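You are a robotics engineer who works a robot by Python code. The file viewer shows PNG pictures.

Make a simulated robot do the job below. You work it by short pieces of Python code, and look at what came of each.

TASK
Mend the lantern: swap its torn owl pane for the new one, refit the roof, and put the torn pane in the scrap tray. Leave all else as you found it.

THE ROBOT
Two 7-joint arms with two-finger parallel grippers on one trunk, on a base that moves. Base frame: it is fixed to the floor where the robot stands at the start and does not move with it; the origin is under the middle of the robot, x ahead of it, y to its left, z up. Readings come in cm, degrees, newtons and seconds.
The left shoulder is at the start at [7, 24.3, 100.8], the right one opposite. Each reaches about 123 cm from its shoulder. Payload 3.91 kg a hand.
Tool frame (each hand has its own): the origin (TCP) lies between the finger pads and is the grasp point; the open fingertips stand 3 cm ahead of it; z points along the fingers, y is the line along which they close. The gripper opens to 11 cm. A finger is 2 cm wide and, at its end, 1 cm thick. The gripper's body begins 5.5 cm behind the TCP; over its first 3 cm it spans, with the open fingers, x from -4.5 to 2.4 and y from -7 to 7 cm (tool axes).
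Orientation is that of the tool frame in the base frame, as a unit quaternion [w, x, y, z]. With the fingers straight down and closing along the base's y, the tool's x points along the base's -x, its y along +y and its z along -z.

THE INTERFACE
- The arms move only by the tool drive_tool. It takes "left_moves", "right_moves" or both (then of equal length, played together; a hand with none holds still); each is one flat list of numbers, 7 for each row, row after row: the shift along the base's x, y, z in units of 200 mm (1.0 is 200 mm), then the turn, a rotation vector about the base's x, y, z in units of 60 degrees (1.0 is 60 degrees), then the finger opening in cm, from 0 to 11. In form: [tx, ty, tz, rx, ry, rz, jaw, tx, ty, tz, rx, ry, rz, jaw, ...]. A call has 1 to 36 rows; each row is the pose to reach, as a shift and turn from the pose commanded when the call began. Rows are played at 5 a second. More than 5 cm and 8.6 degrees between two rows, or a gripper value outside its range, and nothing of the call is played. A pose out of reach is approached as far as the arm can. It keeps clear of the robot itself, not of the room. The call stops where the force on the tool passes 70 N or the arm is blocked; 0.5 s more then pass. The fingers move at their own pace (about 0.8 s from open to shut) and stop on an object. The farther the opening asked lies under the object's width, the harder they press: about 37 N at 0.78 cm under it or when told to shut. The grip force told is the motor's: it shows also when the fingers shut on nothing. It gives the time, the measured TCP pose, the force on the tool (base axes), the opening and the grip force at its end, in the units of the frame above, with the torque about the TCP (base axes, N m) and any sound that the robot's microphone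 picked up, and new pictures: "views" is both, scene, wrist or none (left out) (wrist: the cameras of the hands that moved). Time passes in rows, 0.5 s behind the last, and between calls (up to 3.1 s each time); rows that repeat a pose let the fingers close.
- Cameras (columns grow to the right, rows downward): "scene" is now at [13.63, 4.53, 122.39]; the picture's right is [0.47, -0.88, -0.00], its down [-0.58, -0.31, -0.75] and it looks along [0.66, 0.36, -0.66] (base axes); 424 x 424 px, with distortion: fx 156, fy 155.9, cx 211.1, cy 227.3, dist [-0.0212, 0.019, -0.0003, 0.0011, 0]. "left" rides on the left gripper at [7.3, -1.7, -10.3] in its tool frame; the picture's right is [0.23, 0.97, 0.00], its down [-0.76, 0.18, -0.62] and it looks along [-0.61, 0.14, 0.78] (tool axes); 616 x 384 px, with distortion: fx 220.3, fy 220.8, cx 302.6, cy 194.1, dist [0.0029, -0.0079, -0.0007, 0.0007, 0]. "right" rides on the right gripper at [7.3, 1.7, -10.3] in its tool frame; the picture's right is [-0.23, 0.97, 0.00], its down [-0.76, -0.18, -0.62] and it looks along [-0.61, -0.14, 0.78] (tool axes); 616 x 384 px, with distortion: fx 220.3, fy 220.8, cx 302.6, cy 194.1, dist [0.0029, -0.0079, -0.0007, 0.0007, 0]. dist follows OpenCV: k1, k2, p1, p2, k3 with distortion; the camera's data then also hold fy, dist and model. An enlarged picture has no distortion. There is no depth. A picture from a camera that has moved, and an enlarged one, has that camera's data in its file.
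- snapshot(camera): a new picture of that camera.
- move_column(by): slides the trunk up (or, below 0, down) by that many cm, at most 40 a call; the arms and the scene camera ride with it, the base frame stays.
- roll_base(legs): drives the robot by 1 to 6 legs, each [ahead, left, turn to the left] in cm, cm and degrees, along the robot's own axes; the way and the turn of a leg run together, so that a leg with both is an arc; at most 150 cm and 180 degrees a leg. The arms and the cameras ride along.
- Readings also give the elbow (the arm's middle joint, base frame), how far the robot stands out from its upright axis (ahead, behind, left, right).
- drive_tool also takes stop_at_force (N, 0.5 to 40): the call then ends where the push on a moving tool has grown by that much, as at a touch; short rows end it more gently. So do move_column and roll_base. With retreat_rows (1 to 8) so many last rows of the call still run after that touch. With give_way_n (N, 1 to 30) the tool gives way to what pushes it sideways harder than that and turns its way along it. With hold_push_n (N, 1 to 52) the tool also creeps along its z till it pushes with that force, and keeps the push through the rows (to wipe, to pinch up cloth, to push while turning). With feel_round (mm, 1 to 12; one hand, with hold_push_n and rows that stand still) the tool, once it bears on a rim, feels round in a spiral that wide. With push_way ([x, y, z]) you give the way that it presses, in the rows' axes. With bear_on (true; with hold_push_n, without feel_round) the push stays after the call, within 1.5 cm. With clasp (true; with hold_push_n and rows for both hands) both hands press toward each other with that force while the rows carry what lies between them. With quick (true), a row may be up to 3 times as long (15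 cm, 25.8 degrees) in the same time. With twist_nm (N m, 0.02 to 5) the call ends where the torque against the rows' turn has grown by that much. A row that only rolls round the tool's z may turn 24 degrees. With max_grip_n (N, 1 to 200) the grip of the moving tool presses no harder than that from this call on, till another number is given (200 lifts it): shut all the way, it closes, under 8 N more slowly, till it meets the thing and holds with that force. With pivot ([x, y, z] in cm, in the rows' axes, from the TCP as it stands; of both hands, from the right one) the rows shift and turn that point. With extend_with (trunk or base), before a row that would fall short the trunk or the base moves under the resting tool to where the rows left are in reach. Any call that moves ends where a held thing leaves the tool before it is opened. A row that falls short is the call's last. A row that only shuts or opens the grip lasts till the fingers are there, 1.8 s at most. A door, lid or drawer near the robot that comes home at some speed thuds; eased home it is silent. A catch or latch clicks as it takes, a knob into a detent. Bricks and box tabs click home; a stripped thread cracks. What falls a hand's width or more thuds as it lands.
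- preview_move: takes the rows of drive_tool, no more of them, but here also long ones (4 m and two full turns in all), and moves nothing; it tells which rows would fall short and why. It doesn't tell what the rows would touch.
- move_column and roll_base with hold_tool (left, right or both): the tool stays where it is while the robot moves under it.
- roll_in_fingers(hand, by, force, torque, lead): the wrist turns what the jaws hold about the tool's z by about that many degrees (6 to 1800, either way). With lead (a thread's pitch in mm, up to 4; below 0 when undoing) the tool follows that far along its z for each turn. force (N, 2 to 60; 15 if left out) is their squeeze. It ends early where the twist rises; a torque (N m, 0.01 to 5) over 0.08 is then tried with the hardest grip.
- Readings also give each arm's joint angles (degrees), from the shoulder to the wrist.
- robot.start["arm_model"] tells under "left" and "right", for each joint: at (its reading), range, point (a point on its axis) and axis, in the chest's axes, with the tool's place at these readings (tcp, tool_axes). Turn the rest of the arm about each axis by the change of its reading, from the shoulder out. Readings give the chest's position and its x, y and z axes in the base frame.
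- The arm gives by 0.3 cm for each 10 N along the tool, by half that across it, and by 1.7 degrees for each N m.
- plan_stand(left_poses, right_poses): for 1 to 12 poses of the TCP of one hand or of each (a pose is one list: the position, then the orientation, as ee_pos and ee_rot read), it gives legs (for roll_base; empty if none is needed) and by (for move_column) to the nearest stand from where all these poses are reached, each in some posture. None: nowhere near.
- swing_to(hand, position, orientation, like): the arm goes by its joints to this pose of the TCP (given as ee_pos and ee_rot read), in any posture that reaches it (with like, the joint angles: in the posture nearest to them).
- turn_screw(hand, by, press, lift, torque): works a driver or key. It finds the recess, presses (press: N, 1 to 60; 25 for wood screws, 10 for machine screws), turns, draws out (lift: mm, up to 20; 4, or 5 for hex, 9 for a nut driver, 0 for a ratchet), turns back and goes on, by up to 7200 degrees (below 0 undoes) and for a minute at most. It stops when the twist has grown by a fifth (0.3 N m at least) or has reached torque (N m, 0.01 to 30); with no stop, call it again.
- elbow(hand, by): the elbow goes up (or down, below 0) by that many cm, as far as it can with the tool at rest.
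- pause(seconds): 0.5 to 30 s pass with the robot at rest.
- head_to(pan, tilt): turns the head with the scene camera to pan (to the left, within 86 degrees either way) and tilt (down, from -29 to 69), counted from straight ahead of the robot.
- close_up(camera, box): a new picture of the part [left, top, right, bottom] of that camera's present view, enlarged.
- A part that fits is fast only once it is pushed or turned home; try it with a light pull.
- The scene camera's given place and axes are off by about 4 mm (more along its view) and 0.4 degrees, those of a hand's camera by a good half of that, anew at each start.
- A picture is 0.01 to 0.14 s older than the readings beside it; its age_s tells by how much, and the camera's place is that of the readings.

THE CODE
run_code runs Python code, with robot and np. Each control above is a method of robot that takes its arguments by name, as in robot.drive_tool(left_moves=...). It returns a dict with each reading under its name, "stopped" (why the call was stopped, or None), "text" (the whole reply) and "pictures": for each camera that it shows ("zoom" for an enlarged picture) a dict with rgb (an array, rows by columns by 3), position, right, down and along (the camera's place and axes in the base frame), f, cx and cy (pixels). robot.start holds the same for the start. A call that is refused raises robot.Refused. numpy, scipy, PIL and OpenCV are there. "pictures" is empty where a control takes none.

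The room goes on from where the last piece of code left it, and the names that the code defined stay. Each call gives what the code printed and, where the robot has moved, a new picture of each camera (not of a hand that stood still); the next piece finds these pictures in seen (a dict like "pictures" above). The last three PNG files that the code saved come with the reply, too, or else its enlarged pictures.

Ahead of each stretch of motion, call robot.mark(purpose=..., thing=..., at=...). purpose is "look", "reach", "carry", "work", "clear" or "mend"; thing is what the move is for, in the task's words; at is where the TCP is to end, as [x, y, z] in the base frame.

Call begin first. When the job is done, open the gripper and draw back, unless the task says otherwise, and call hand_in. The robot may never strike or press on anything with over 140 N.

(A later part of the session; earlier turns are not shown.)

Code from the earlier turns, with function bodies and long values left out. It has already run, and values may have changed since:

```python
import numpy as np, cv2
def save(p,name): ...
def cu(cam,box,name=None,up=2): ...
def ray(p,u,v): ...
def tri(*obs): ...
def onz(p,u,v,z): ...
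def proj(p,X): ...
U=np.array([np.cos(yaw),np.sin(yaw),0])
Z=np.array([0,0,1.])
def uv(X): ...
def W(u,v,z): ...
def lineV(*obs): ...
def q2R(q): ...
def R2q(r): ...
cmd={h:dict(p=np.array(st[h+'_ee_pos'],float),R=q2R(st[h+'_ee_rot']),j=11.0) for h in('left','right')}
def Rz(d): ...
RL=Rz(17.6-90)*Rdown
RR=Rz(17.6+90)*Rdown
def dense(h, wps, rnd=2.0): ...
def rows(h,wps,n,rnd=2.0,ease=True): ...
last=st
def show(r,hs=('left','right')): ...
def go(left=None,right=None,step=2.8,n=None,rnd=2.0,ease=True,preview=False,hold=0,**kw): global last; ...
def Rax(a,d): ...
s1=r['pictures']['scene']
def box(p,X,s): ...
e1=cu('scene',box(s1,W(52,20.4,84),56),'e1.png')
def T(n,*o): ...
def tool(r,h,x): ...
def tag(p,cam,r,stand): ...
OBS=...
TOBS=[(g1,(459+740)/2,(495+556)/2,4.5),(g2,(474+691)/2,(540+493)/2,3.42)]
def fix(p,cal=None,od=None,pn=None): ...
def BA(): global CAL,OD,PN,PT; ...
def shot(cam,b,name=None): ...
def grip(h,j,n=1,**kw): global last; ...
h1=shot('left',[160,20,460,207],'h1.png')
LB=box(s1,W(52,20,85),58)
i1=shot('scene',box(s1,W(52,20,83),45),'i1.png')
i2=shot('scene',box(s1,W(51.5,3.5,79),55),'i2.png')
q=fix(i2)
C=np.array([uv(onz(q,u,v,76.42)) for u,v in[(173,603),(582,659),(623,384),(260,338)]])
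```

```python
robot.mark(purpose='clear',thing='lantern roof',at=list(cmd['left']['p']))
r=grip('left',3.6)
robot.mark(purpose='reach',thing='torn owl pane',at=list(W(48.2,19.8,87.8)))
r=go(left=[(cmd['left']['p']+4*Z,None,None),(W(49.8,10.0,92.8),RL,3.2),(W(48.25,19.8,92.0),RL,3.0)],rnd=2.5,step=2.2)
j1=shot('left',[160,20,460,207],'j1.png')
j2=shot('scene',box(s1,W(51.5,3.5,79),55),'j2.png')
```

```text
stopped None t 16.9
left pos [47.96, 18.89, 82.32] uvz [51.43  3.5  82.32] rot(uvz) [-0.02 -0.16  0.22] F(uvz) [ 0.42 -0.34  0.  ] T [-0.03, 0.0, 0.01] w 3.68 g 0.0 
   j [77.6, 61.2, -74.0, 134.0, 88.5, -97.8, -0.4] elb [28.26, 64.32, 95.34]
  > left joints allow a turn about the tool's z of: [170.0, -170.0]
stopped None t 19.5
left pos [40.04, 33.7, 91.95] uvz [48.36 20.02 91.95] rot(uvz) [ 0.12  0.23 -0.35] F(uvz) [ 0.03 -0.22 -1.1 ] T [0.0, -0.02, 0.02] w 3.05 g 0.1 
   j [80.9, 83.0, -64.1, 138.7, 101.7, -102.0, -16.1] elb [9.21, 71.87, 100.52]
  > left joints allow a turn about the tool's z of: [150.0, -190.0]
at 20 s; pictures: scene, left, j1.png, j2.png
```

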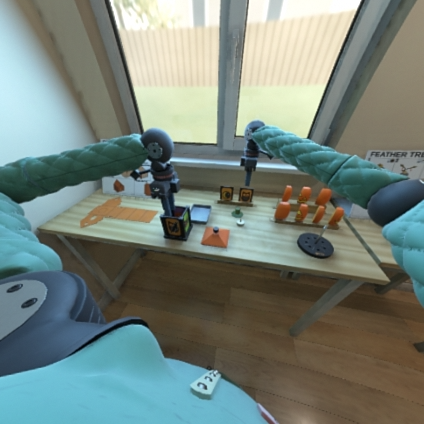

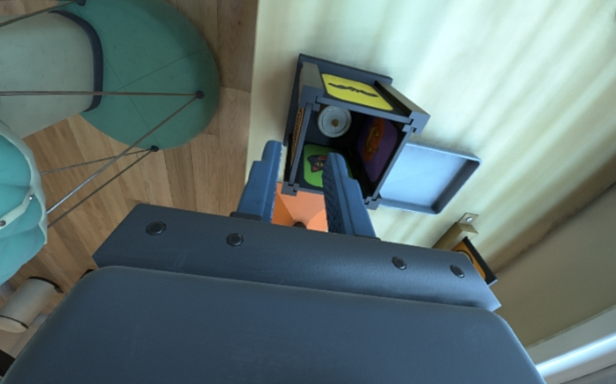

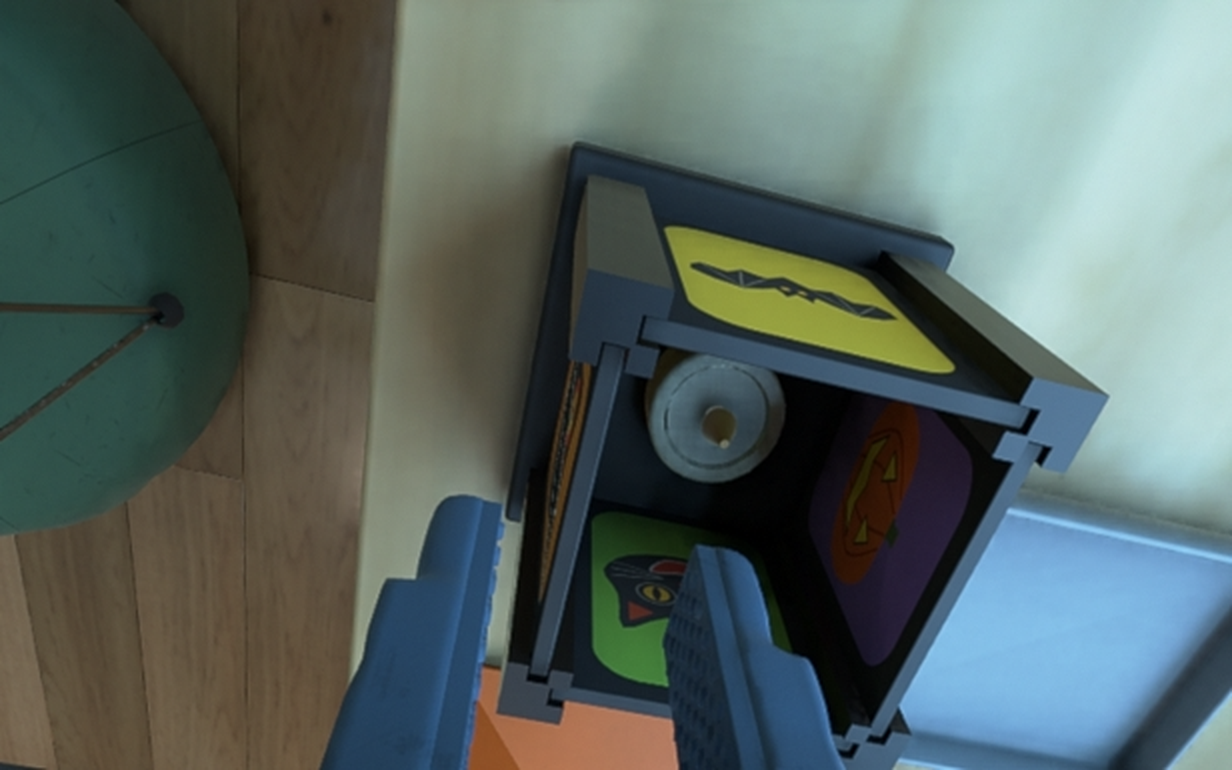

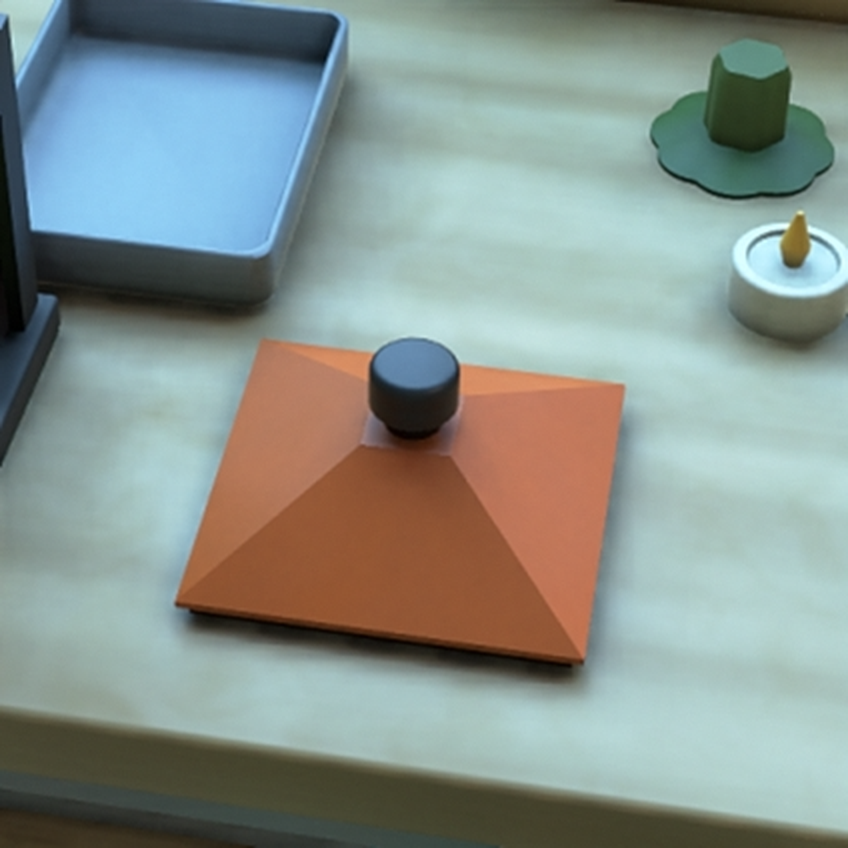

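```python
j3=shot('left',[210,80,402,200],'j3.png')
OBS.update(postNL=[(i1,86,371),(j1,585,267)],postNR=[(i1,519,422),(j1,498,713)],postFL=[(i1,261,130),(j1,1108,395)],
 postNL2=[(i1,151,377),(j1,569,361)],postNR2=[(i1,449,413),(j1,505,661)])
TOBS.append((j1,(501+695)/2,(505+546)/2,3.05));TOBS.append((h1,(528+673)/2,(509+541)/2,2.25))
BA()
```

```text
rms 0.45 {'scene': array([ 0.08, -0.29, -0.23,  0.09, -0.18, -0.06]), 'left': array([ 0.05, -0.1 , -0.07, -0.05,  0.17,  0.26]), 'right': array([ 0.17, -0.21,  0.06, -0.  , -0.05,  0.19])} [-0.02 -0.12  0.01]
roofNL [46.62 25.08 87.34] [0, 0, 1, 1]
roofNR [46.59 14.5  87.35] [1, 0, 1]
roofFL [57.2  25.07 87.34] [1, 1, 1, 1, 1]
roofFR [57.17 14.52 87.35] [1, 0, 2]
flatNL [50.71 20.98 89.85] [1, 1, 1, 2]
flatNR [50.72 18.58 89.85] [1, 0, 1, 1]
flatFL [53.11 20.96 89.85] [1, 1]
knob [51.9  19.81 91.74] [2, 3, 3, 3]
owlTR [ 79.12 -11.    85.75] [1, 1, 1, 2, 1]
owlTL [79.13 -4.14 85.74] [1, 1, 0, 1]
owlTRb [ 79.46 -10.99  85.74] [1, 1]
owlTLb [79.49 -4.12 85.74] [1, 0]
tabR [ 78.06 -14.24  75.99] [0, 0, 0, 1, 1]
rackR [ 77.74 -12.07  77.98] [1, 1, 1, 1, 2]
tabL [78.08  9.05 75.99] [1, 1, 1]
stem [69.83 -4.38 79.25] [1, 0, 1, 0]
flame [62.05 -6.15 79.29] [0, 1, 1]
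postNL [47.33 24.37 87.11] [1, 1]
postNR [47.39 15.43 87.08] [0, 0]
postFL [56.27 24.36 87.11] [0, 0]
postNL2 [47.36 22.97 87.15] [1, 1]
postNR2 [47.32 16.83 87.14] [1, 1]
at 20 s; pictures: j3.png
```

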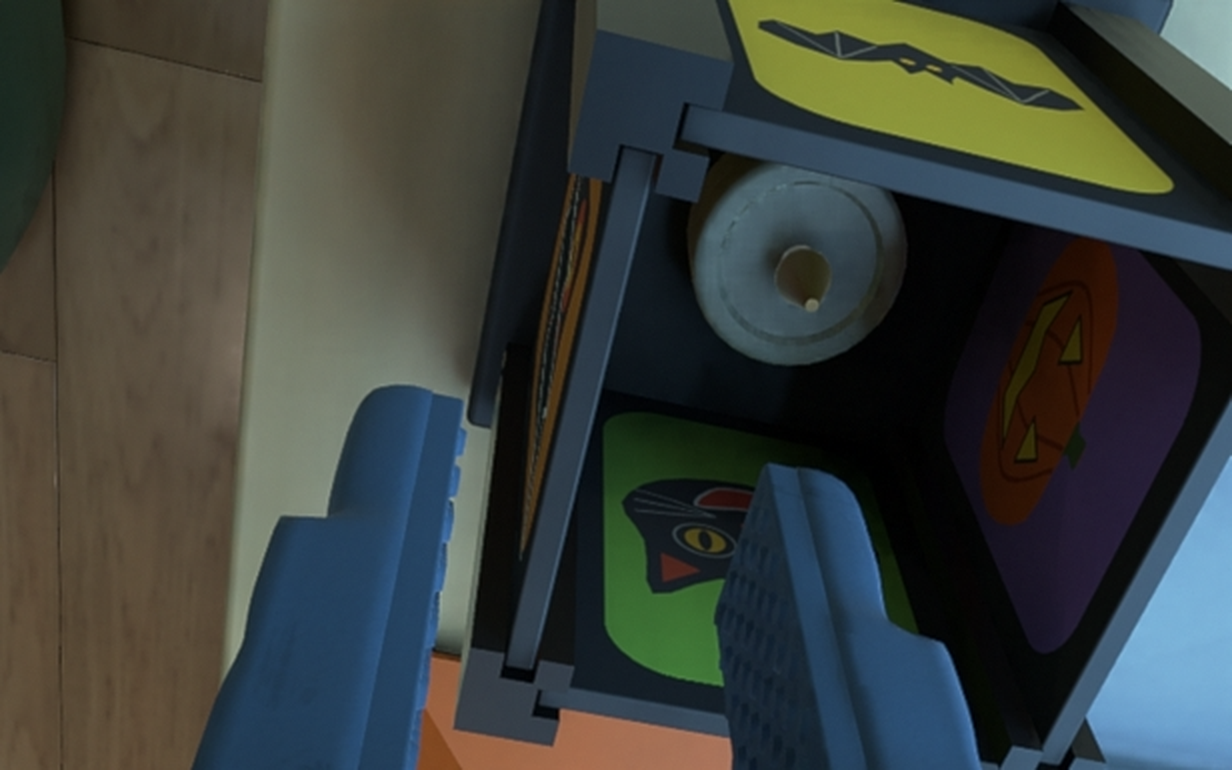

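```python
q=fix(j3)
for n,(u,v) in dict(NL=(597,29),NL2=(568,174),gL_out_mouth=(611,182),gL_out_end=(619,145),gL_in_end=(662,154),gL_in_mouth=(654,192),
  NR=(454,727),NR2=(469,648),gR_out_mouth=(505,653),gR_out_end=(500,677),gR_in_end=(533,683),gR_in_mouth=(539,659)).items(): print(n,uv(onz(q,u,v,87.11)))
for n,(u,v) in dict(pLo=(624,148),pLi=(657,155),pRo=(506,665),pRi=(532,670)).items(): print(n,uv(onz(q,u,v,86.95)))
q=fix(j2);C=np.array([uv(onz(q,u,v,76.45)) for u,v in[(176,602),(585,658),(625,385),(262,339)]]);print(C,C.mean(0))
```

```text
NL [47.37 24.37 87.11]
NL2 [47.38 22.95 87.11]
gL_out_mouth [47.83 22.97 87.11]
gL_out_end [47.83 23.35 87.11]
gL_in_end [48.28 23.35 87.11]
gL_in_mouth [48.3  22.97 87.11]
NR [47.36 15.46 87.11]
NR2 [47.35 16.8  87.11]
gR_out_mouth [47.81 16.82 87.11]
gR_out_end [47.83 16.43 87.11]
gR_in_end [48.27 16.42 87.11]
gR_in_mouth [48.27 16.82 87.11]
pLo [47.89 23.29 86.95]
pLi [48.25 23.29 86.95]
pRo [47.88 16.53 86.95]
pRi [48.23 16.52 86.95]
[[46.27  8.9  76.45]
 [46.3  -1.67 76.45]
 [56.77 -1.67 76.45]
 [56.82  8.87 76.45]] [51.54    3.6075 76.45  ]
at 20 s; pictures: none, as the robot has not moved
```

```python
def sync(*hs):
    for h in hs: cmd[h]['p']=np.array(last[h+'_ee_pos'],float);cmd[h]['R']=q2R(last[h+'_ee_rot'])
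sync('left')
r=go(left=[(W(48.06,19.89,87.95),RL,2.0)],n=6)
k0=shot('left',[210,80,402,200],'k0.png')
```

```text
stopped None t 21.2
left pos [39.77, 33.34, 88.25] uvz [47.99 19.75 88.25] rot(uvz) [-0.34 -0.11  0.13] F(uvz) [ 0.16  0.16 -0.3 ] T [-0.02, 0.0, -0.02] w 1.96 g 0.0 
   j [77.3, 84.0, -66.0, 140.1, 97.3, -97.9, -15.9] elb [8.16, 71.85, 100.12]
  > left joints allow a turn about the tool's z of: [150.0, -180.0]
at 21 s; pictures: scene, left, k0.png
```

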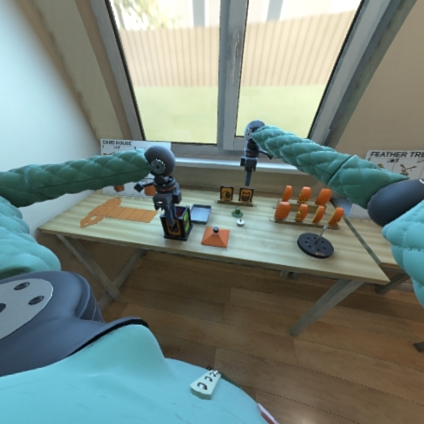

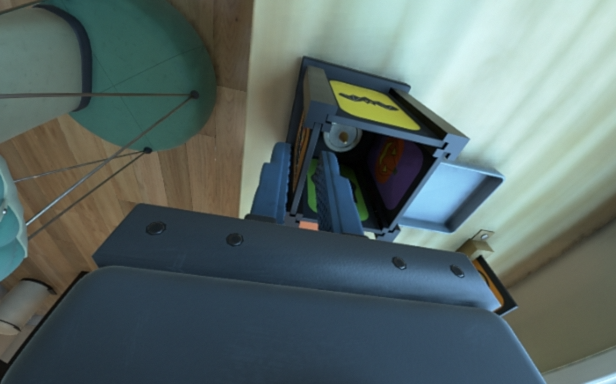

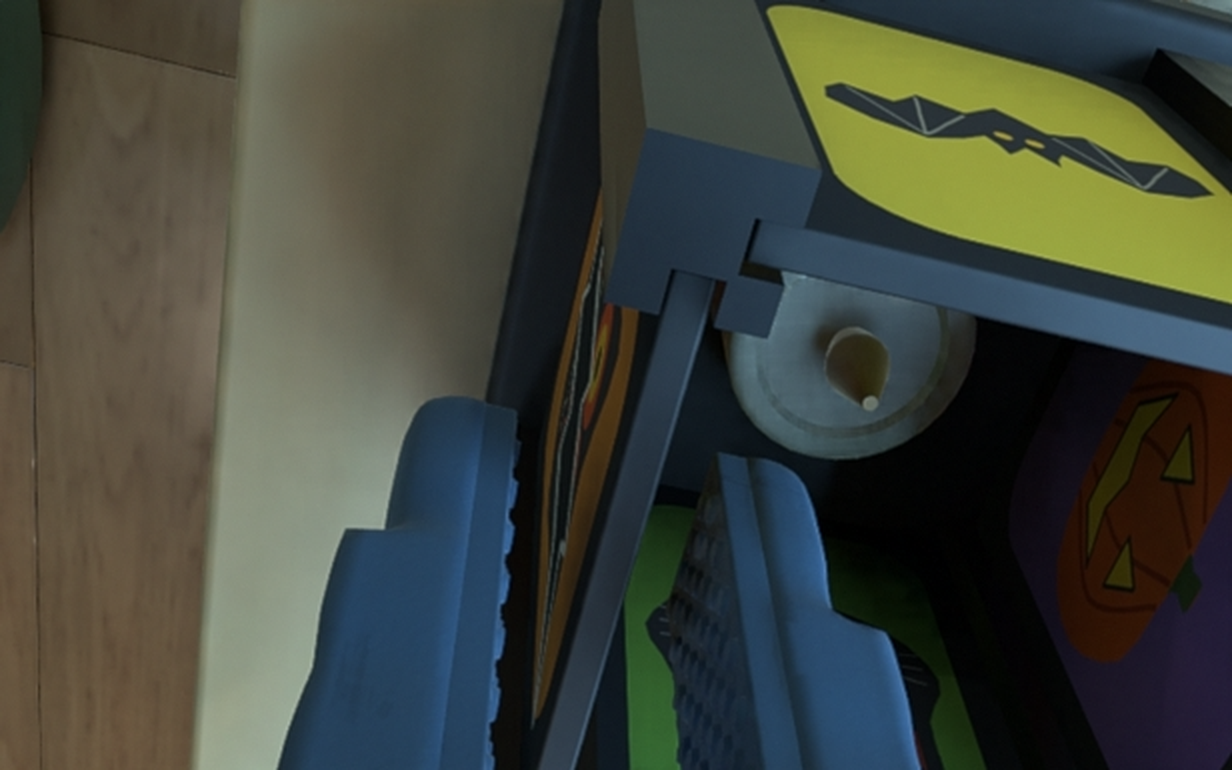

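```python
q=fix(k0)
for n,(u,v) in dict(NL=(646,127),NL2=(605,301),gL_out_end=(671,268),gL_in_end=(727,282)).items(): print(n,uv(onz(q,u,v,87.11)))
for n,(u,v) in dict(pLo=(676,271),pLi=(716,281),pRo=(542,768),pRi=(582,768)).items(): print(n,uv(onz(q,u,v,86.95)))
print('tips',uv(onz(q,517,411,85.25)),uv(onz(q,719,453,85.25)))
r=grip('left',0,max_grip_n=22)
k1=shot('left',[210,80,402,200],'k1.png')
```

```text
NL [47.37 24.25 87.11]
NL2 [47.38 22.85 87.11]
gL_out_end [47.84 23.24 87.11]
gL_in_end [48.32 23.23 87.11]
pLo [47.91 23.17 86.95]
pLi [48.25 23.16 86.95]
pRo [47.92 17.67 86.95]
pRi [48.33 17.76 86.95]
tips [46.96 20.81 85.25] [49.08 20.82 85.25]
stopped None t 22.6
left pos [39.79, 33.32, 88.3] uvz [48.   19.73 88.3 ] rot(uvz) [-0.34 -0.11  0.13] F(uvz) [ 0.61 -0.4   2.  ] T [0.02, -0.01, 0.01] w 0.3 g 22.9 
   j [77.3, 84.0, -65.9, 140.1, 97.5, -97.9, -16.0] elb [8.16, 71.85, 100.12]
  > left joints allow a turn about the tool's z of: [150.0, -180.0]
at 23 s; pictures: scene, left, k1.png
```

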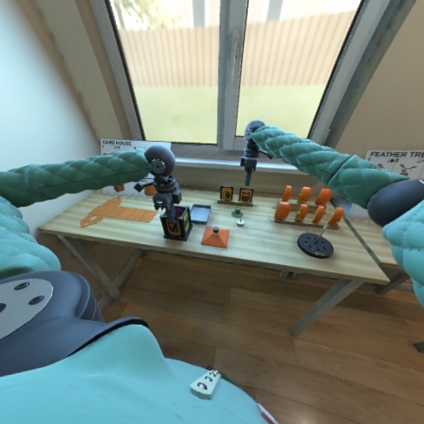

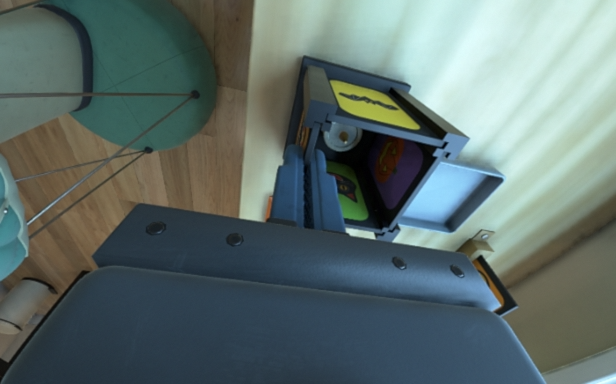

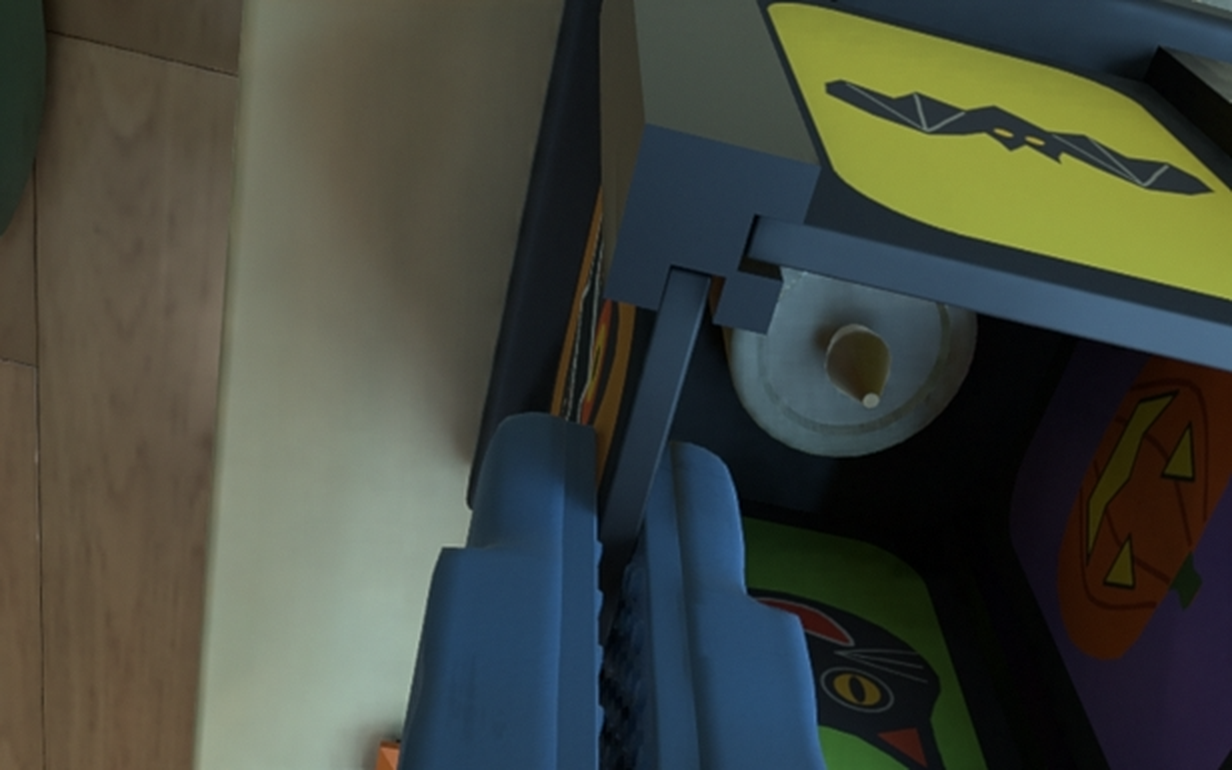

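```python
sync('left');tornGrip=dict(p=cmd['left']['p'].copy(),R=cmd['left']['R'])
robot.mark(purpose='work',thing='torn owl pane',at=list(cmd['left']['p']+12*Z))
r=go(left=[(cmd['left']['p']+4*Z+0.05*U,None,None)],n=9,stop_at_force=7)
k2=shot('scene',LB,'k2.png')
```

```text
stopped None t 25.0
left pos [39.92, 33.41, 92.04] uvz [48.15 19.78 92.04] rot(uvz) [-0.3   0.21  0.22] F(uvz) [ 0.92 -0.08  0.3 ] T [0.02, 0.01, -0.01] w 0.3 g 23.0 
   j [81.5, 83.2, -64.6, 139.1, 101.9, -101.4, -15.3] elb [9.2, 71.7, 100.86]
  > left joints allow a turn about the tool's z of: [150.0, -180.0]
at 25 s; pictures: scene, left, k2.png
```

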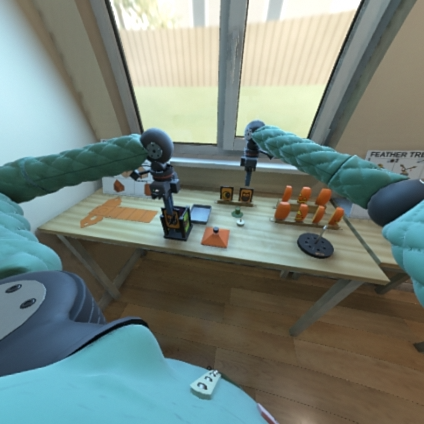

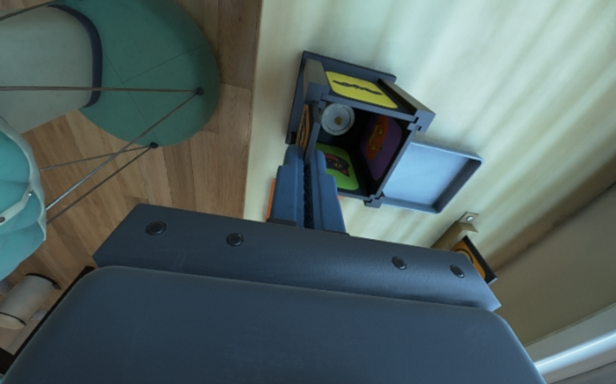

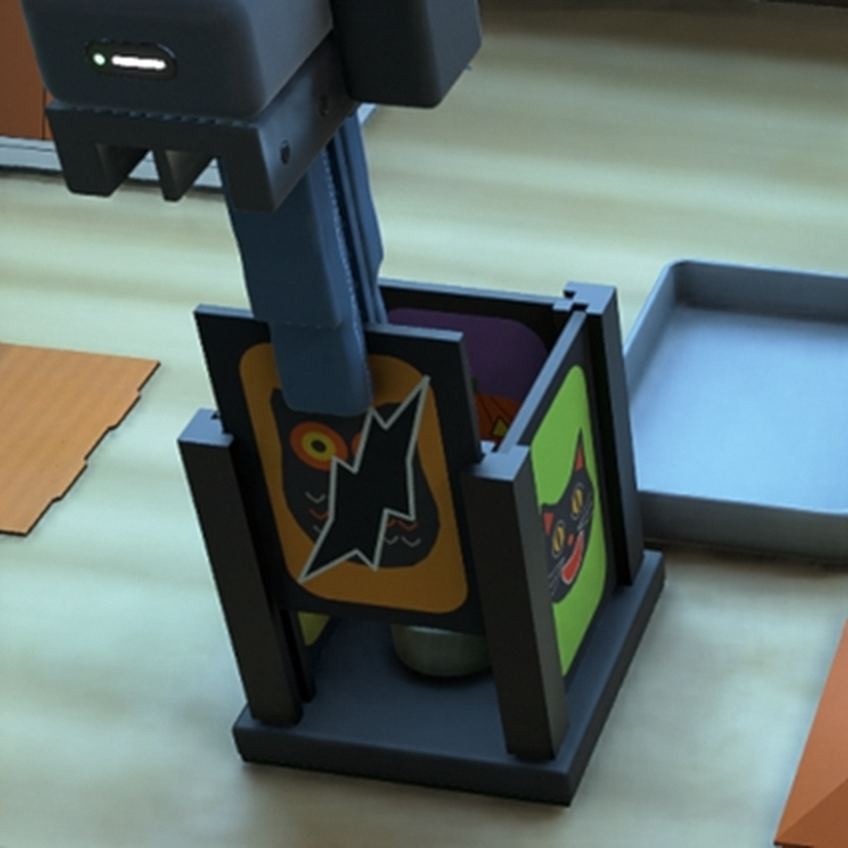

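```python
r=go(left=[(cmd['left']['p']+7.3*Z,None,None)],n=14,stop_at_force=7)
print(uv(r['right_ee_pos']))
if r['stopped'] is None:
    sync('right')
    robot.mark(purpose='reach',thing='new owl pane',at=list(W(79.30,-7.56,86.55)))
    r=go(left=[(cmd['left']['p']+1.5*Z,None,None),(W(66,33,100),None,None)],right=[(W(79.30,-7.56,89.5),RR,3),(W(79.30,-7.56,86.55),RR,2.0)],step=2.3,rnd=1.5)
    l1=shot('right',[210,80,402,200],'l1.png')
    l2=shot('scene',box(s1,W(52,20,83),45),'l2.png')
```

```text
stopped None t 28.7
left pos [39.78, 33.39, 99.47] uvz [48.01 19.8  99.47] rot(uvz) [-0.32  0.05  0.13] F(uvz) [-0.33  0.94  0.4 ] T [0.0, -0.02, -0.01] w 0.3 g 22.9 
   j [86.3, 80.4, -59.2, 136.3, 109.5, -108.5, -13.3] elb [11.77, 71.56, 101.72]
  > left joints allow a turn about the tool's z of: [160.0, -180.0]
[79.36 -7.42 90.97]
stopped None t 31.2
left pos [52.91, 51.55, 99.71] uvz [66.02 33.14 99.71] rot(uvz) [0.   0.   0.06] F(uvz) [ 0.58 -0.5   0.3 ] T [-0.01, -0.01, -0.05] w 0.3 g 22.5 
   j [83.4, 82.2, -61.1, 112.0, 97.3, -110.8, -41.5] elb [9.99, 71.32, 101.2]
right pos [77.81, 16.85, 86.71] uvz [79.26 -7.47 86.71] rot(uvz) [-0.12 -0.23 -0.03] F(uvz) [ 0.   0.  -0.2] T [-0.01, 0.01, 0.0] w 2.13 g 0.0 
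   j [88.7, 1.4, -80.8, 68.2, 84.8, -97.4, -41.3] elb [53.56, -27.61, 99.99]
  > left joints allow a turn about the tool's z of: [130.0, -210.0]
  > right joints allow a turn about the tool's z of: [210.0, -130.0]
at 31 s; pictures: scene, right, left, l1.png, l2.png
```

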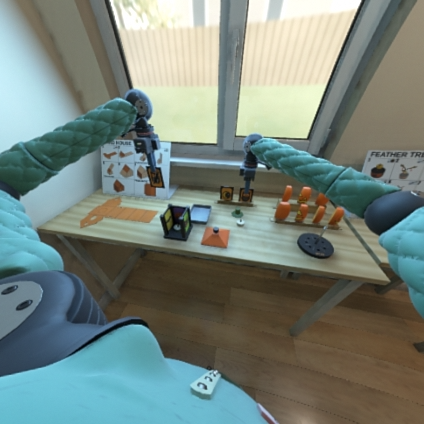

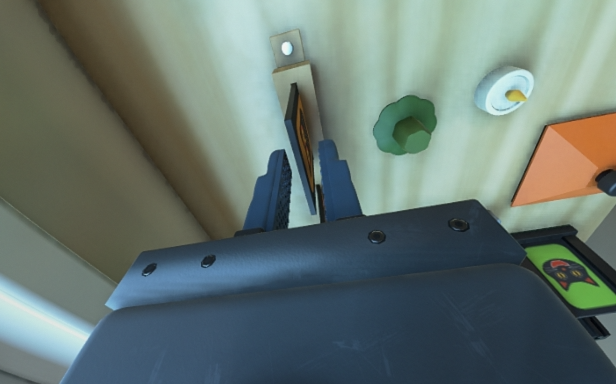

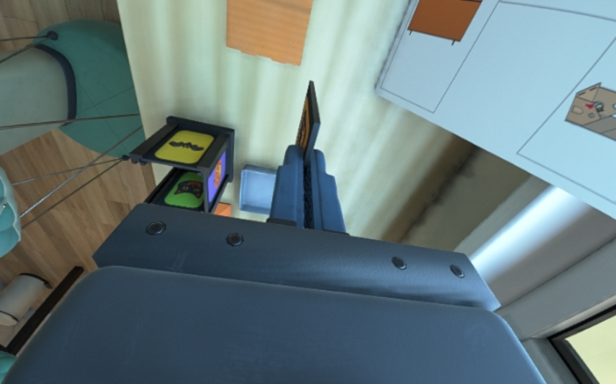

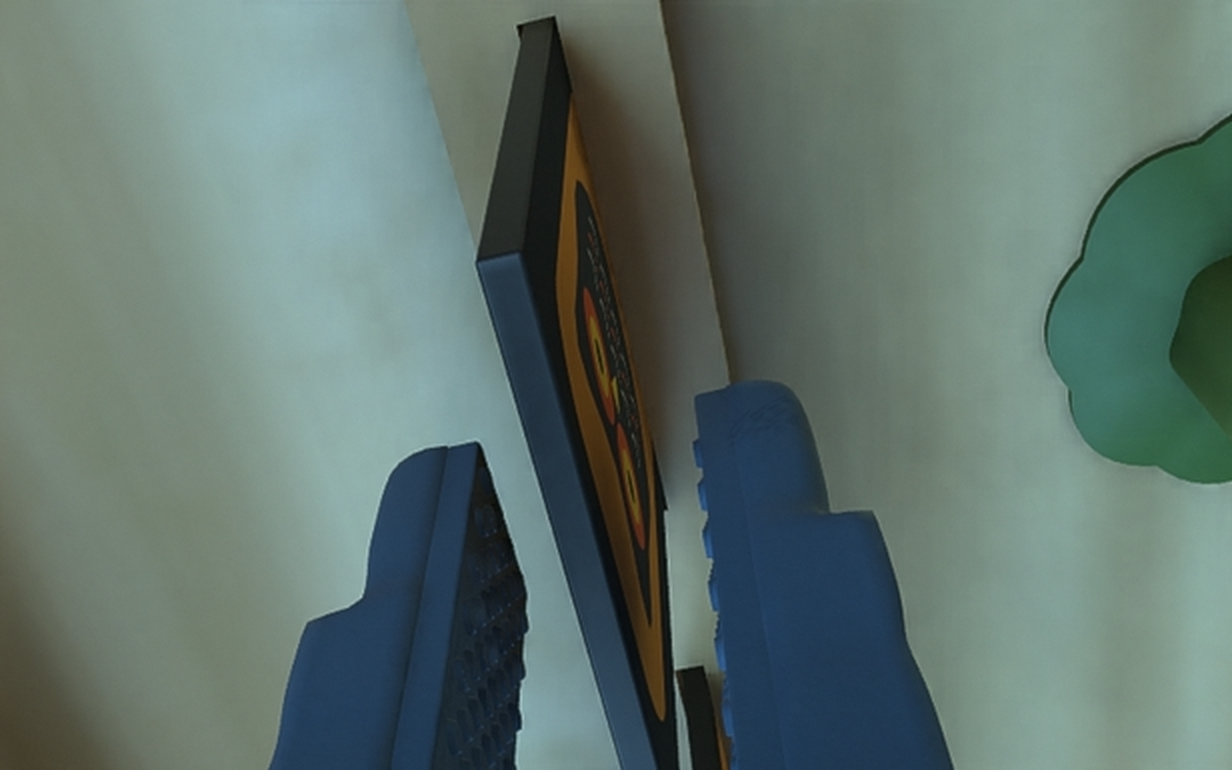

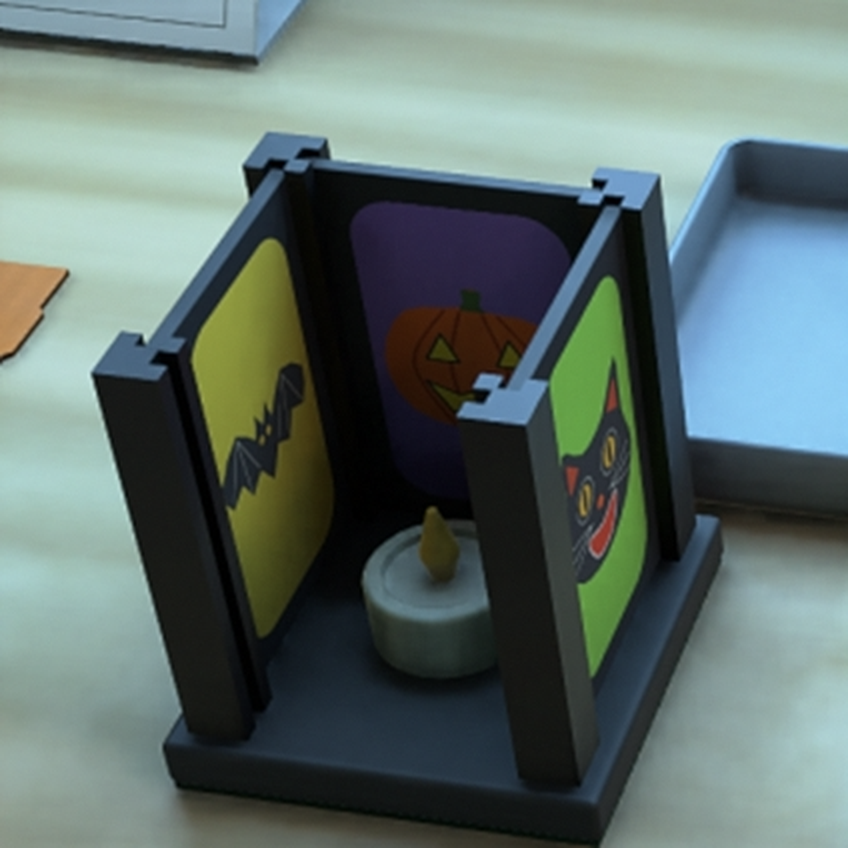

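```python
q=fix(l1);print([uv(onz(q,u,v,85.74)) for u,v in[(476,262),(521,252),(617,768),(657,768)]],'tips',uv(onz(q,479,442,83.71)),uv(onz(q,696,396,83.71)))
TOBS.append((l1,(479+696)/2,(442+396)/2,2.13))
r=grip('right',0,max_grip_n=28)
l3=shot('right',[210,60,402,180],'l3.png');newGrip=dict(r=last)
sync('right')
robot.mark(purpose='carry',thing='new owl pane',at=list(W(48.05,19.85,87.9)))
r=go(right=[(cmd['right']['p']+3.2*Z,None,None)],n=7,stop_at_force=8)
l4=shot('right',[210,60,402,180],'l4.png')
l5=shot('scene',box(s1,W(79,-7.5,84),36),'l5.png')
```

```text
[array([ 79.63, -11.1 ,  85.74]), array([ 79.26, -11.09,  85.74]), array([79.71, -5.68, 85.74]), array([79.3 , -5.58, 85.74])] tips [80.47 -8.61 83.71] [78.2  -8.59 83.71]
stopped None t 32.7
right pos [77.8, 16.76, 86.68] uvz [79.23 -7.55 86.68] rot(uvz) [ 0.32 -0.05 -0.03] F(uvz) [2.05 0.5  1.3 ] T [0.1, -0.18, -0.07] w 0.3 g 37.0 
   j [88.7, 1.4, -80.7, 68.1, 84.9, -97.5, -41.4] elb [53.56, -27.61, 99.99]
  > right joints allow a turn about the tool's z of: [210.0, -130.0]
stopped None t 34.7
right pos [77.9, 16.75, 89.83] uvz [79.32 -7.59 89.83] rot(uvz) [-0.07  0.09 -0.03] F(uvz) [ 0.49 -0.78  0.5 ] T [0.0, 0.01, -0.01] w 0.3 g 37.1 
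   j [90.2, 1.0, -79.3, 67.5, 85.6, -99.4, -41.5] elb [53.55, -27.2, 101.56]
  > right joints allow a turn about the tool's z of: [220.0, -130.0]
at 35 s; pictures: scene, right, l3.png, l4.png, l5.png
```

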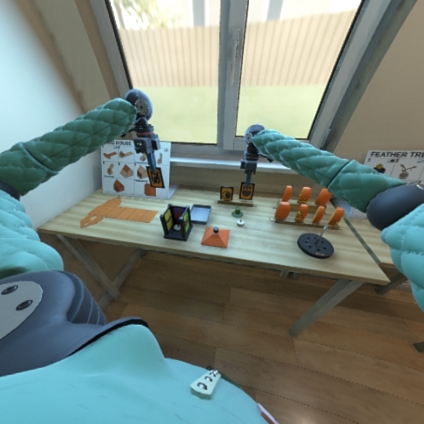

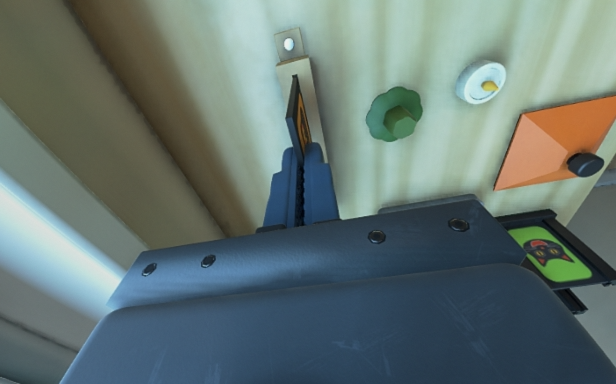

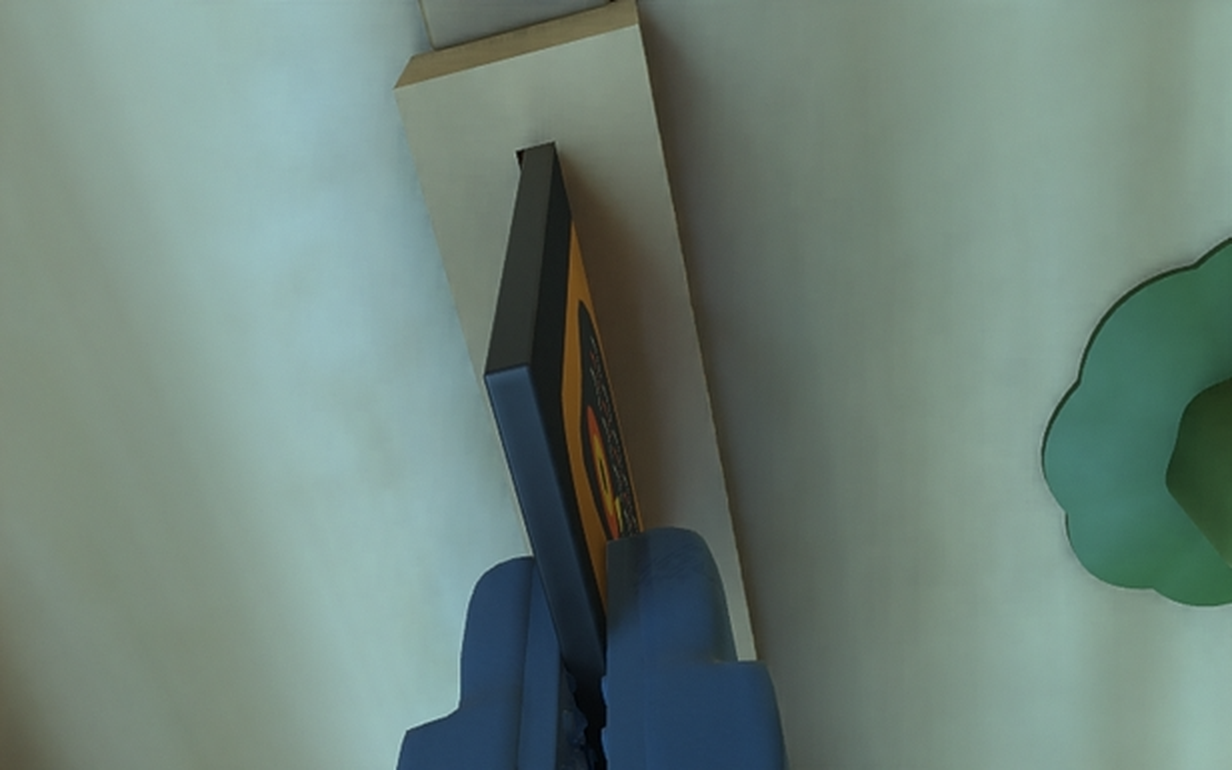

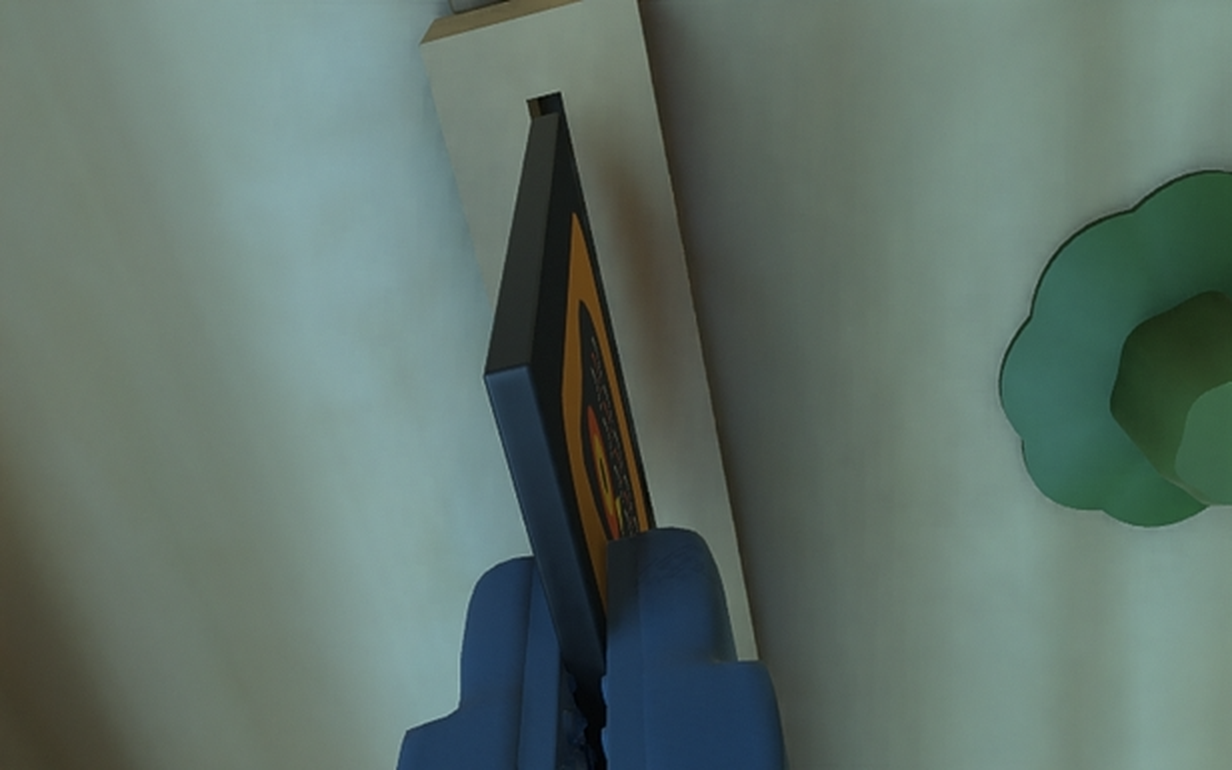

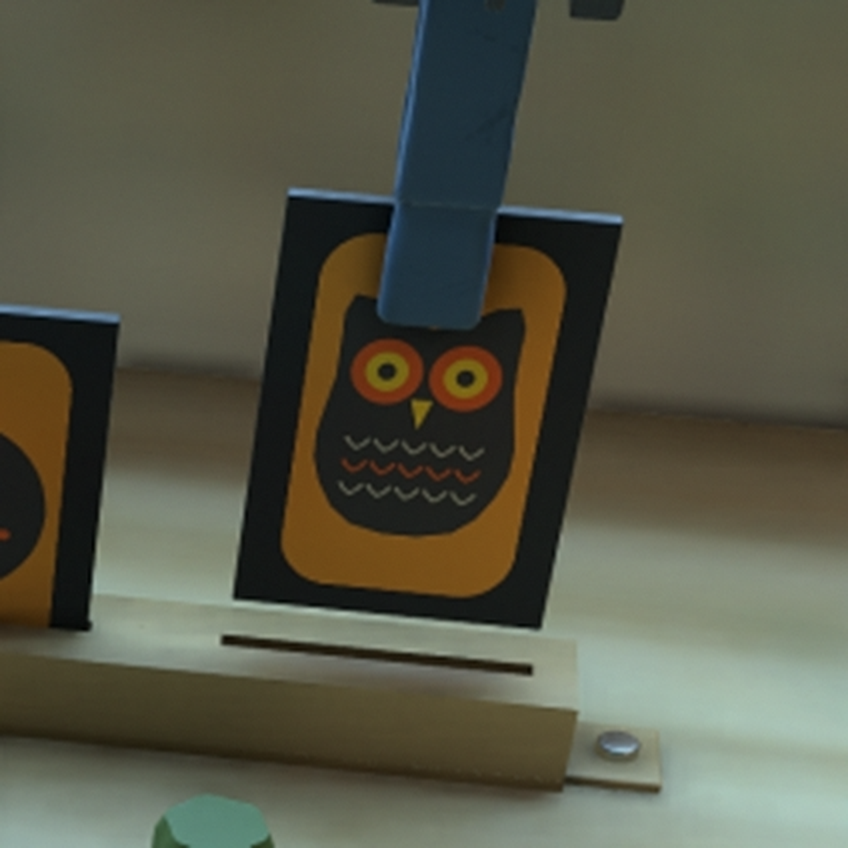

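```python
def onplane(p,u,v,X0,n):
    o,d=ray(p,u,v);return o+d*((X0-o)@n)/(d@n)
def intool(r,h,X): return q2R(r[h+'_ee_rot']).inv().apply(np.array(X)-r[h+'_ee_pos']).round(2)
def onface(p,r,h,u,v,y):
    return intool(r,h,onplane(fix(p),u,v,tool(r,h,[0,y,0]),q2R(r[h+'_ee_rot']).apply([0,1,0])))
print('tool y',uv(q2R(last['right_ee_rot']).apply([0,1,0])))
print([onface(l5,last,'right',u,v,0.18) for u,v in[(288,194),(622,223),(233,598),(541,629)]])
print([onface(l4,last,'right',u,v,y) for u,v,y in[(527,364,.18),(484,375,-.18),(558,112,.18),(533,119,-.18)]])
wp=[(cmd['right']['p']+2*Z-1.0*U,None,None),(W(56,8,100.3),RR,None),(W(48.05,19.85,100.0),RR,None),(W(48.05,19.85,98.7),RR,None)]
pr=go(right=wp,step=2.4,rnd=1.3,preview=True)
if 'every row' in pr['text']:
    r=go(right=wp,step=2.4,rnd=1.3)
    m1=shot('right',[240,50,368,130],'m1.png')
    m2=shot('scene',box(s1,W(48,19.9,89),36),'m2.png')
    m3=shot('left',[90,130,218,210],'m3.png')
```

```text
tool y [-1.  0.  0.]
[array([-3.44,  0.18,  1.05]), array([3.38, 0.18, 1.1 ]), array([-3.48,  0.18, 10.69]), array([ 3.36,  0.18, 10.73])]
[array([3.7 , 0.18, 0.72]), array([ 3.67, -0.18,  0.8 ]), array([ 3.59,  0.18, 10.43]), array([ 3.54, -0.18, 10.66])]
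20 rows: every row is in reach
stopped None t 39.1
right pos [39.77, 33.66, 98.54] uvz [48.09 20.06 98.54] rot(uvz) [-0.2   0.28 -0.03] F(uvz) [-0.69 -0.52  0.3 ] T [0.02, 0.0, -0.02] w 0.3 g 36.4 
   j [101.8, -11.6, -80.2, 94.1, 102.0, -96.4, -0.2] elb [50.5, -15.73, 111.76]
  > right joints allow a turn about the tool's z of: [190.0, -170.0]
at 39 s; pictures: scene, right, m1.png, m2.png, m3.png
```

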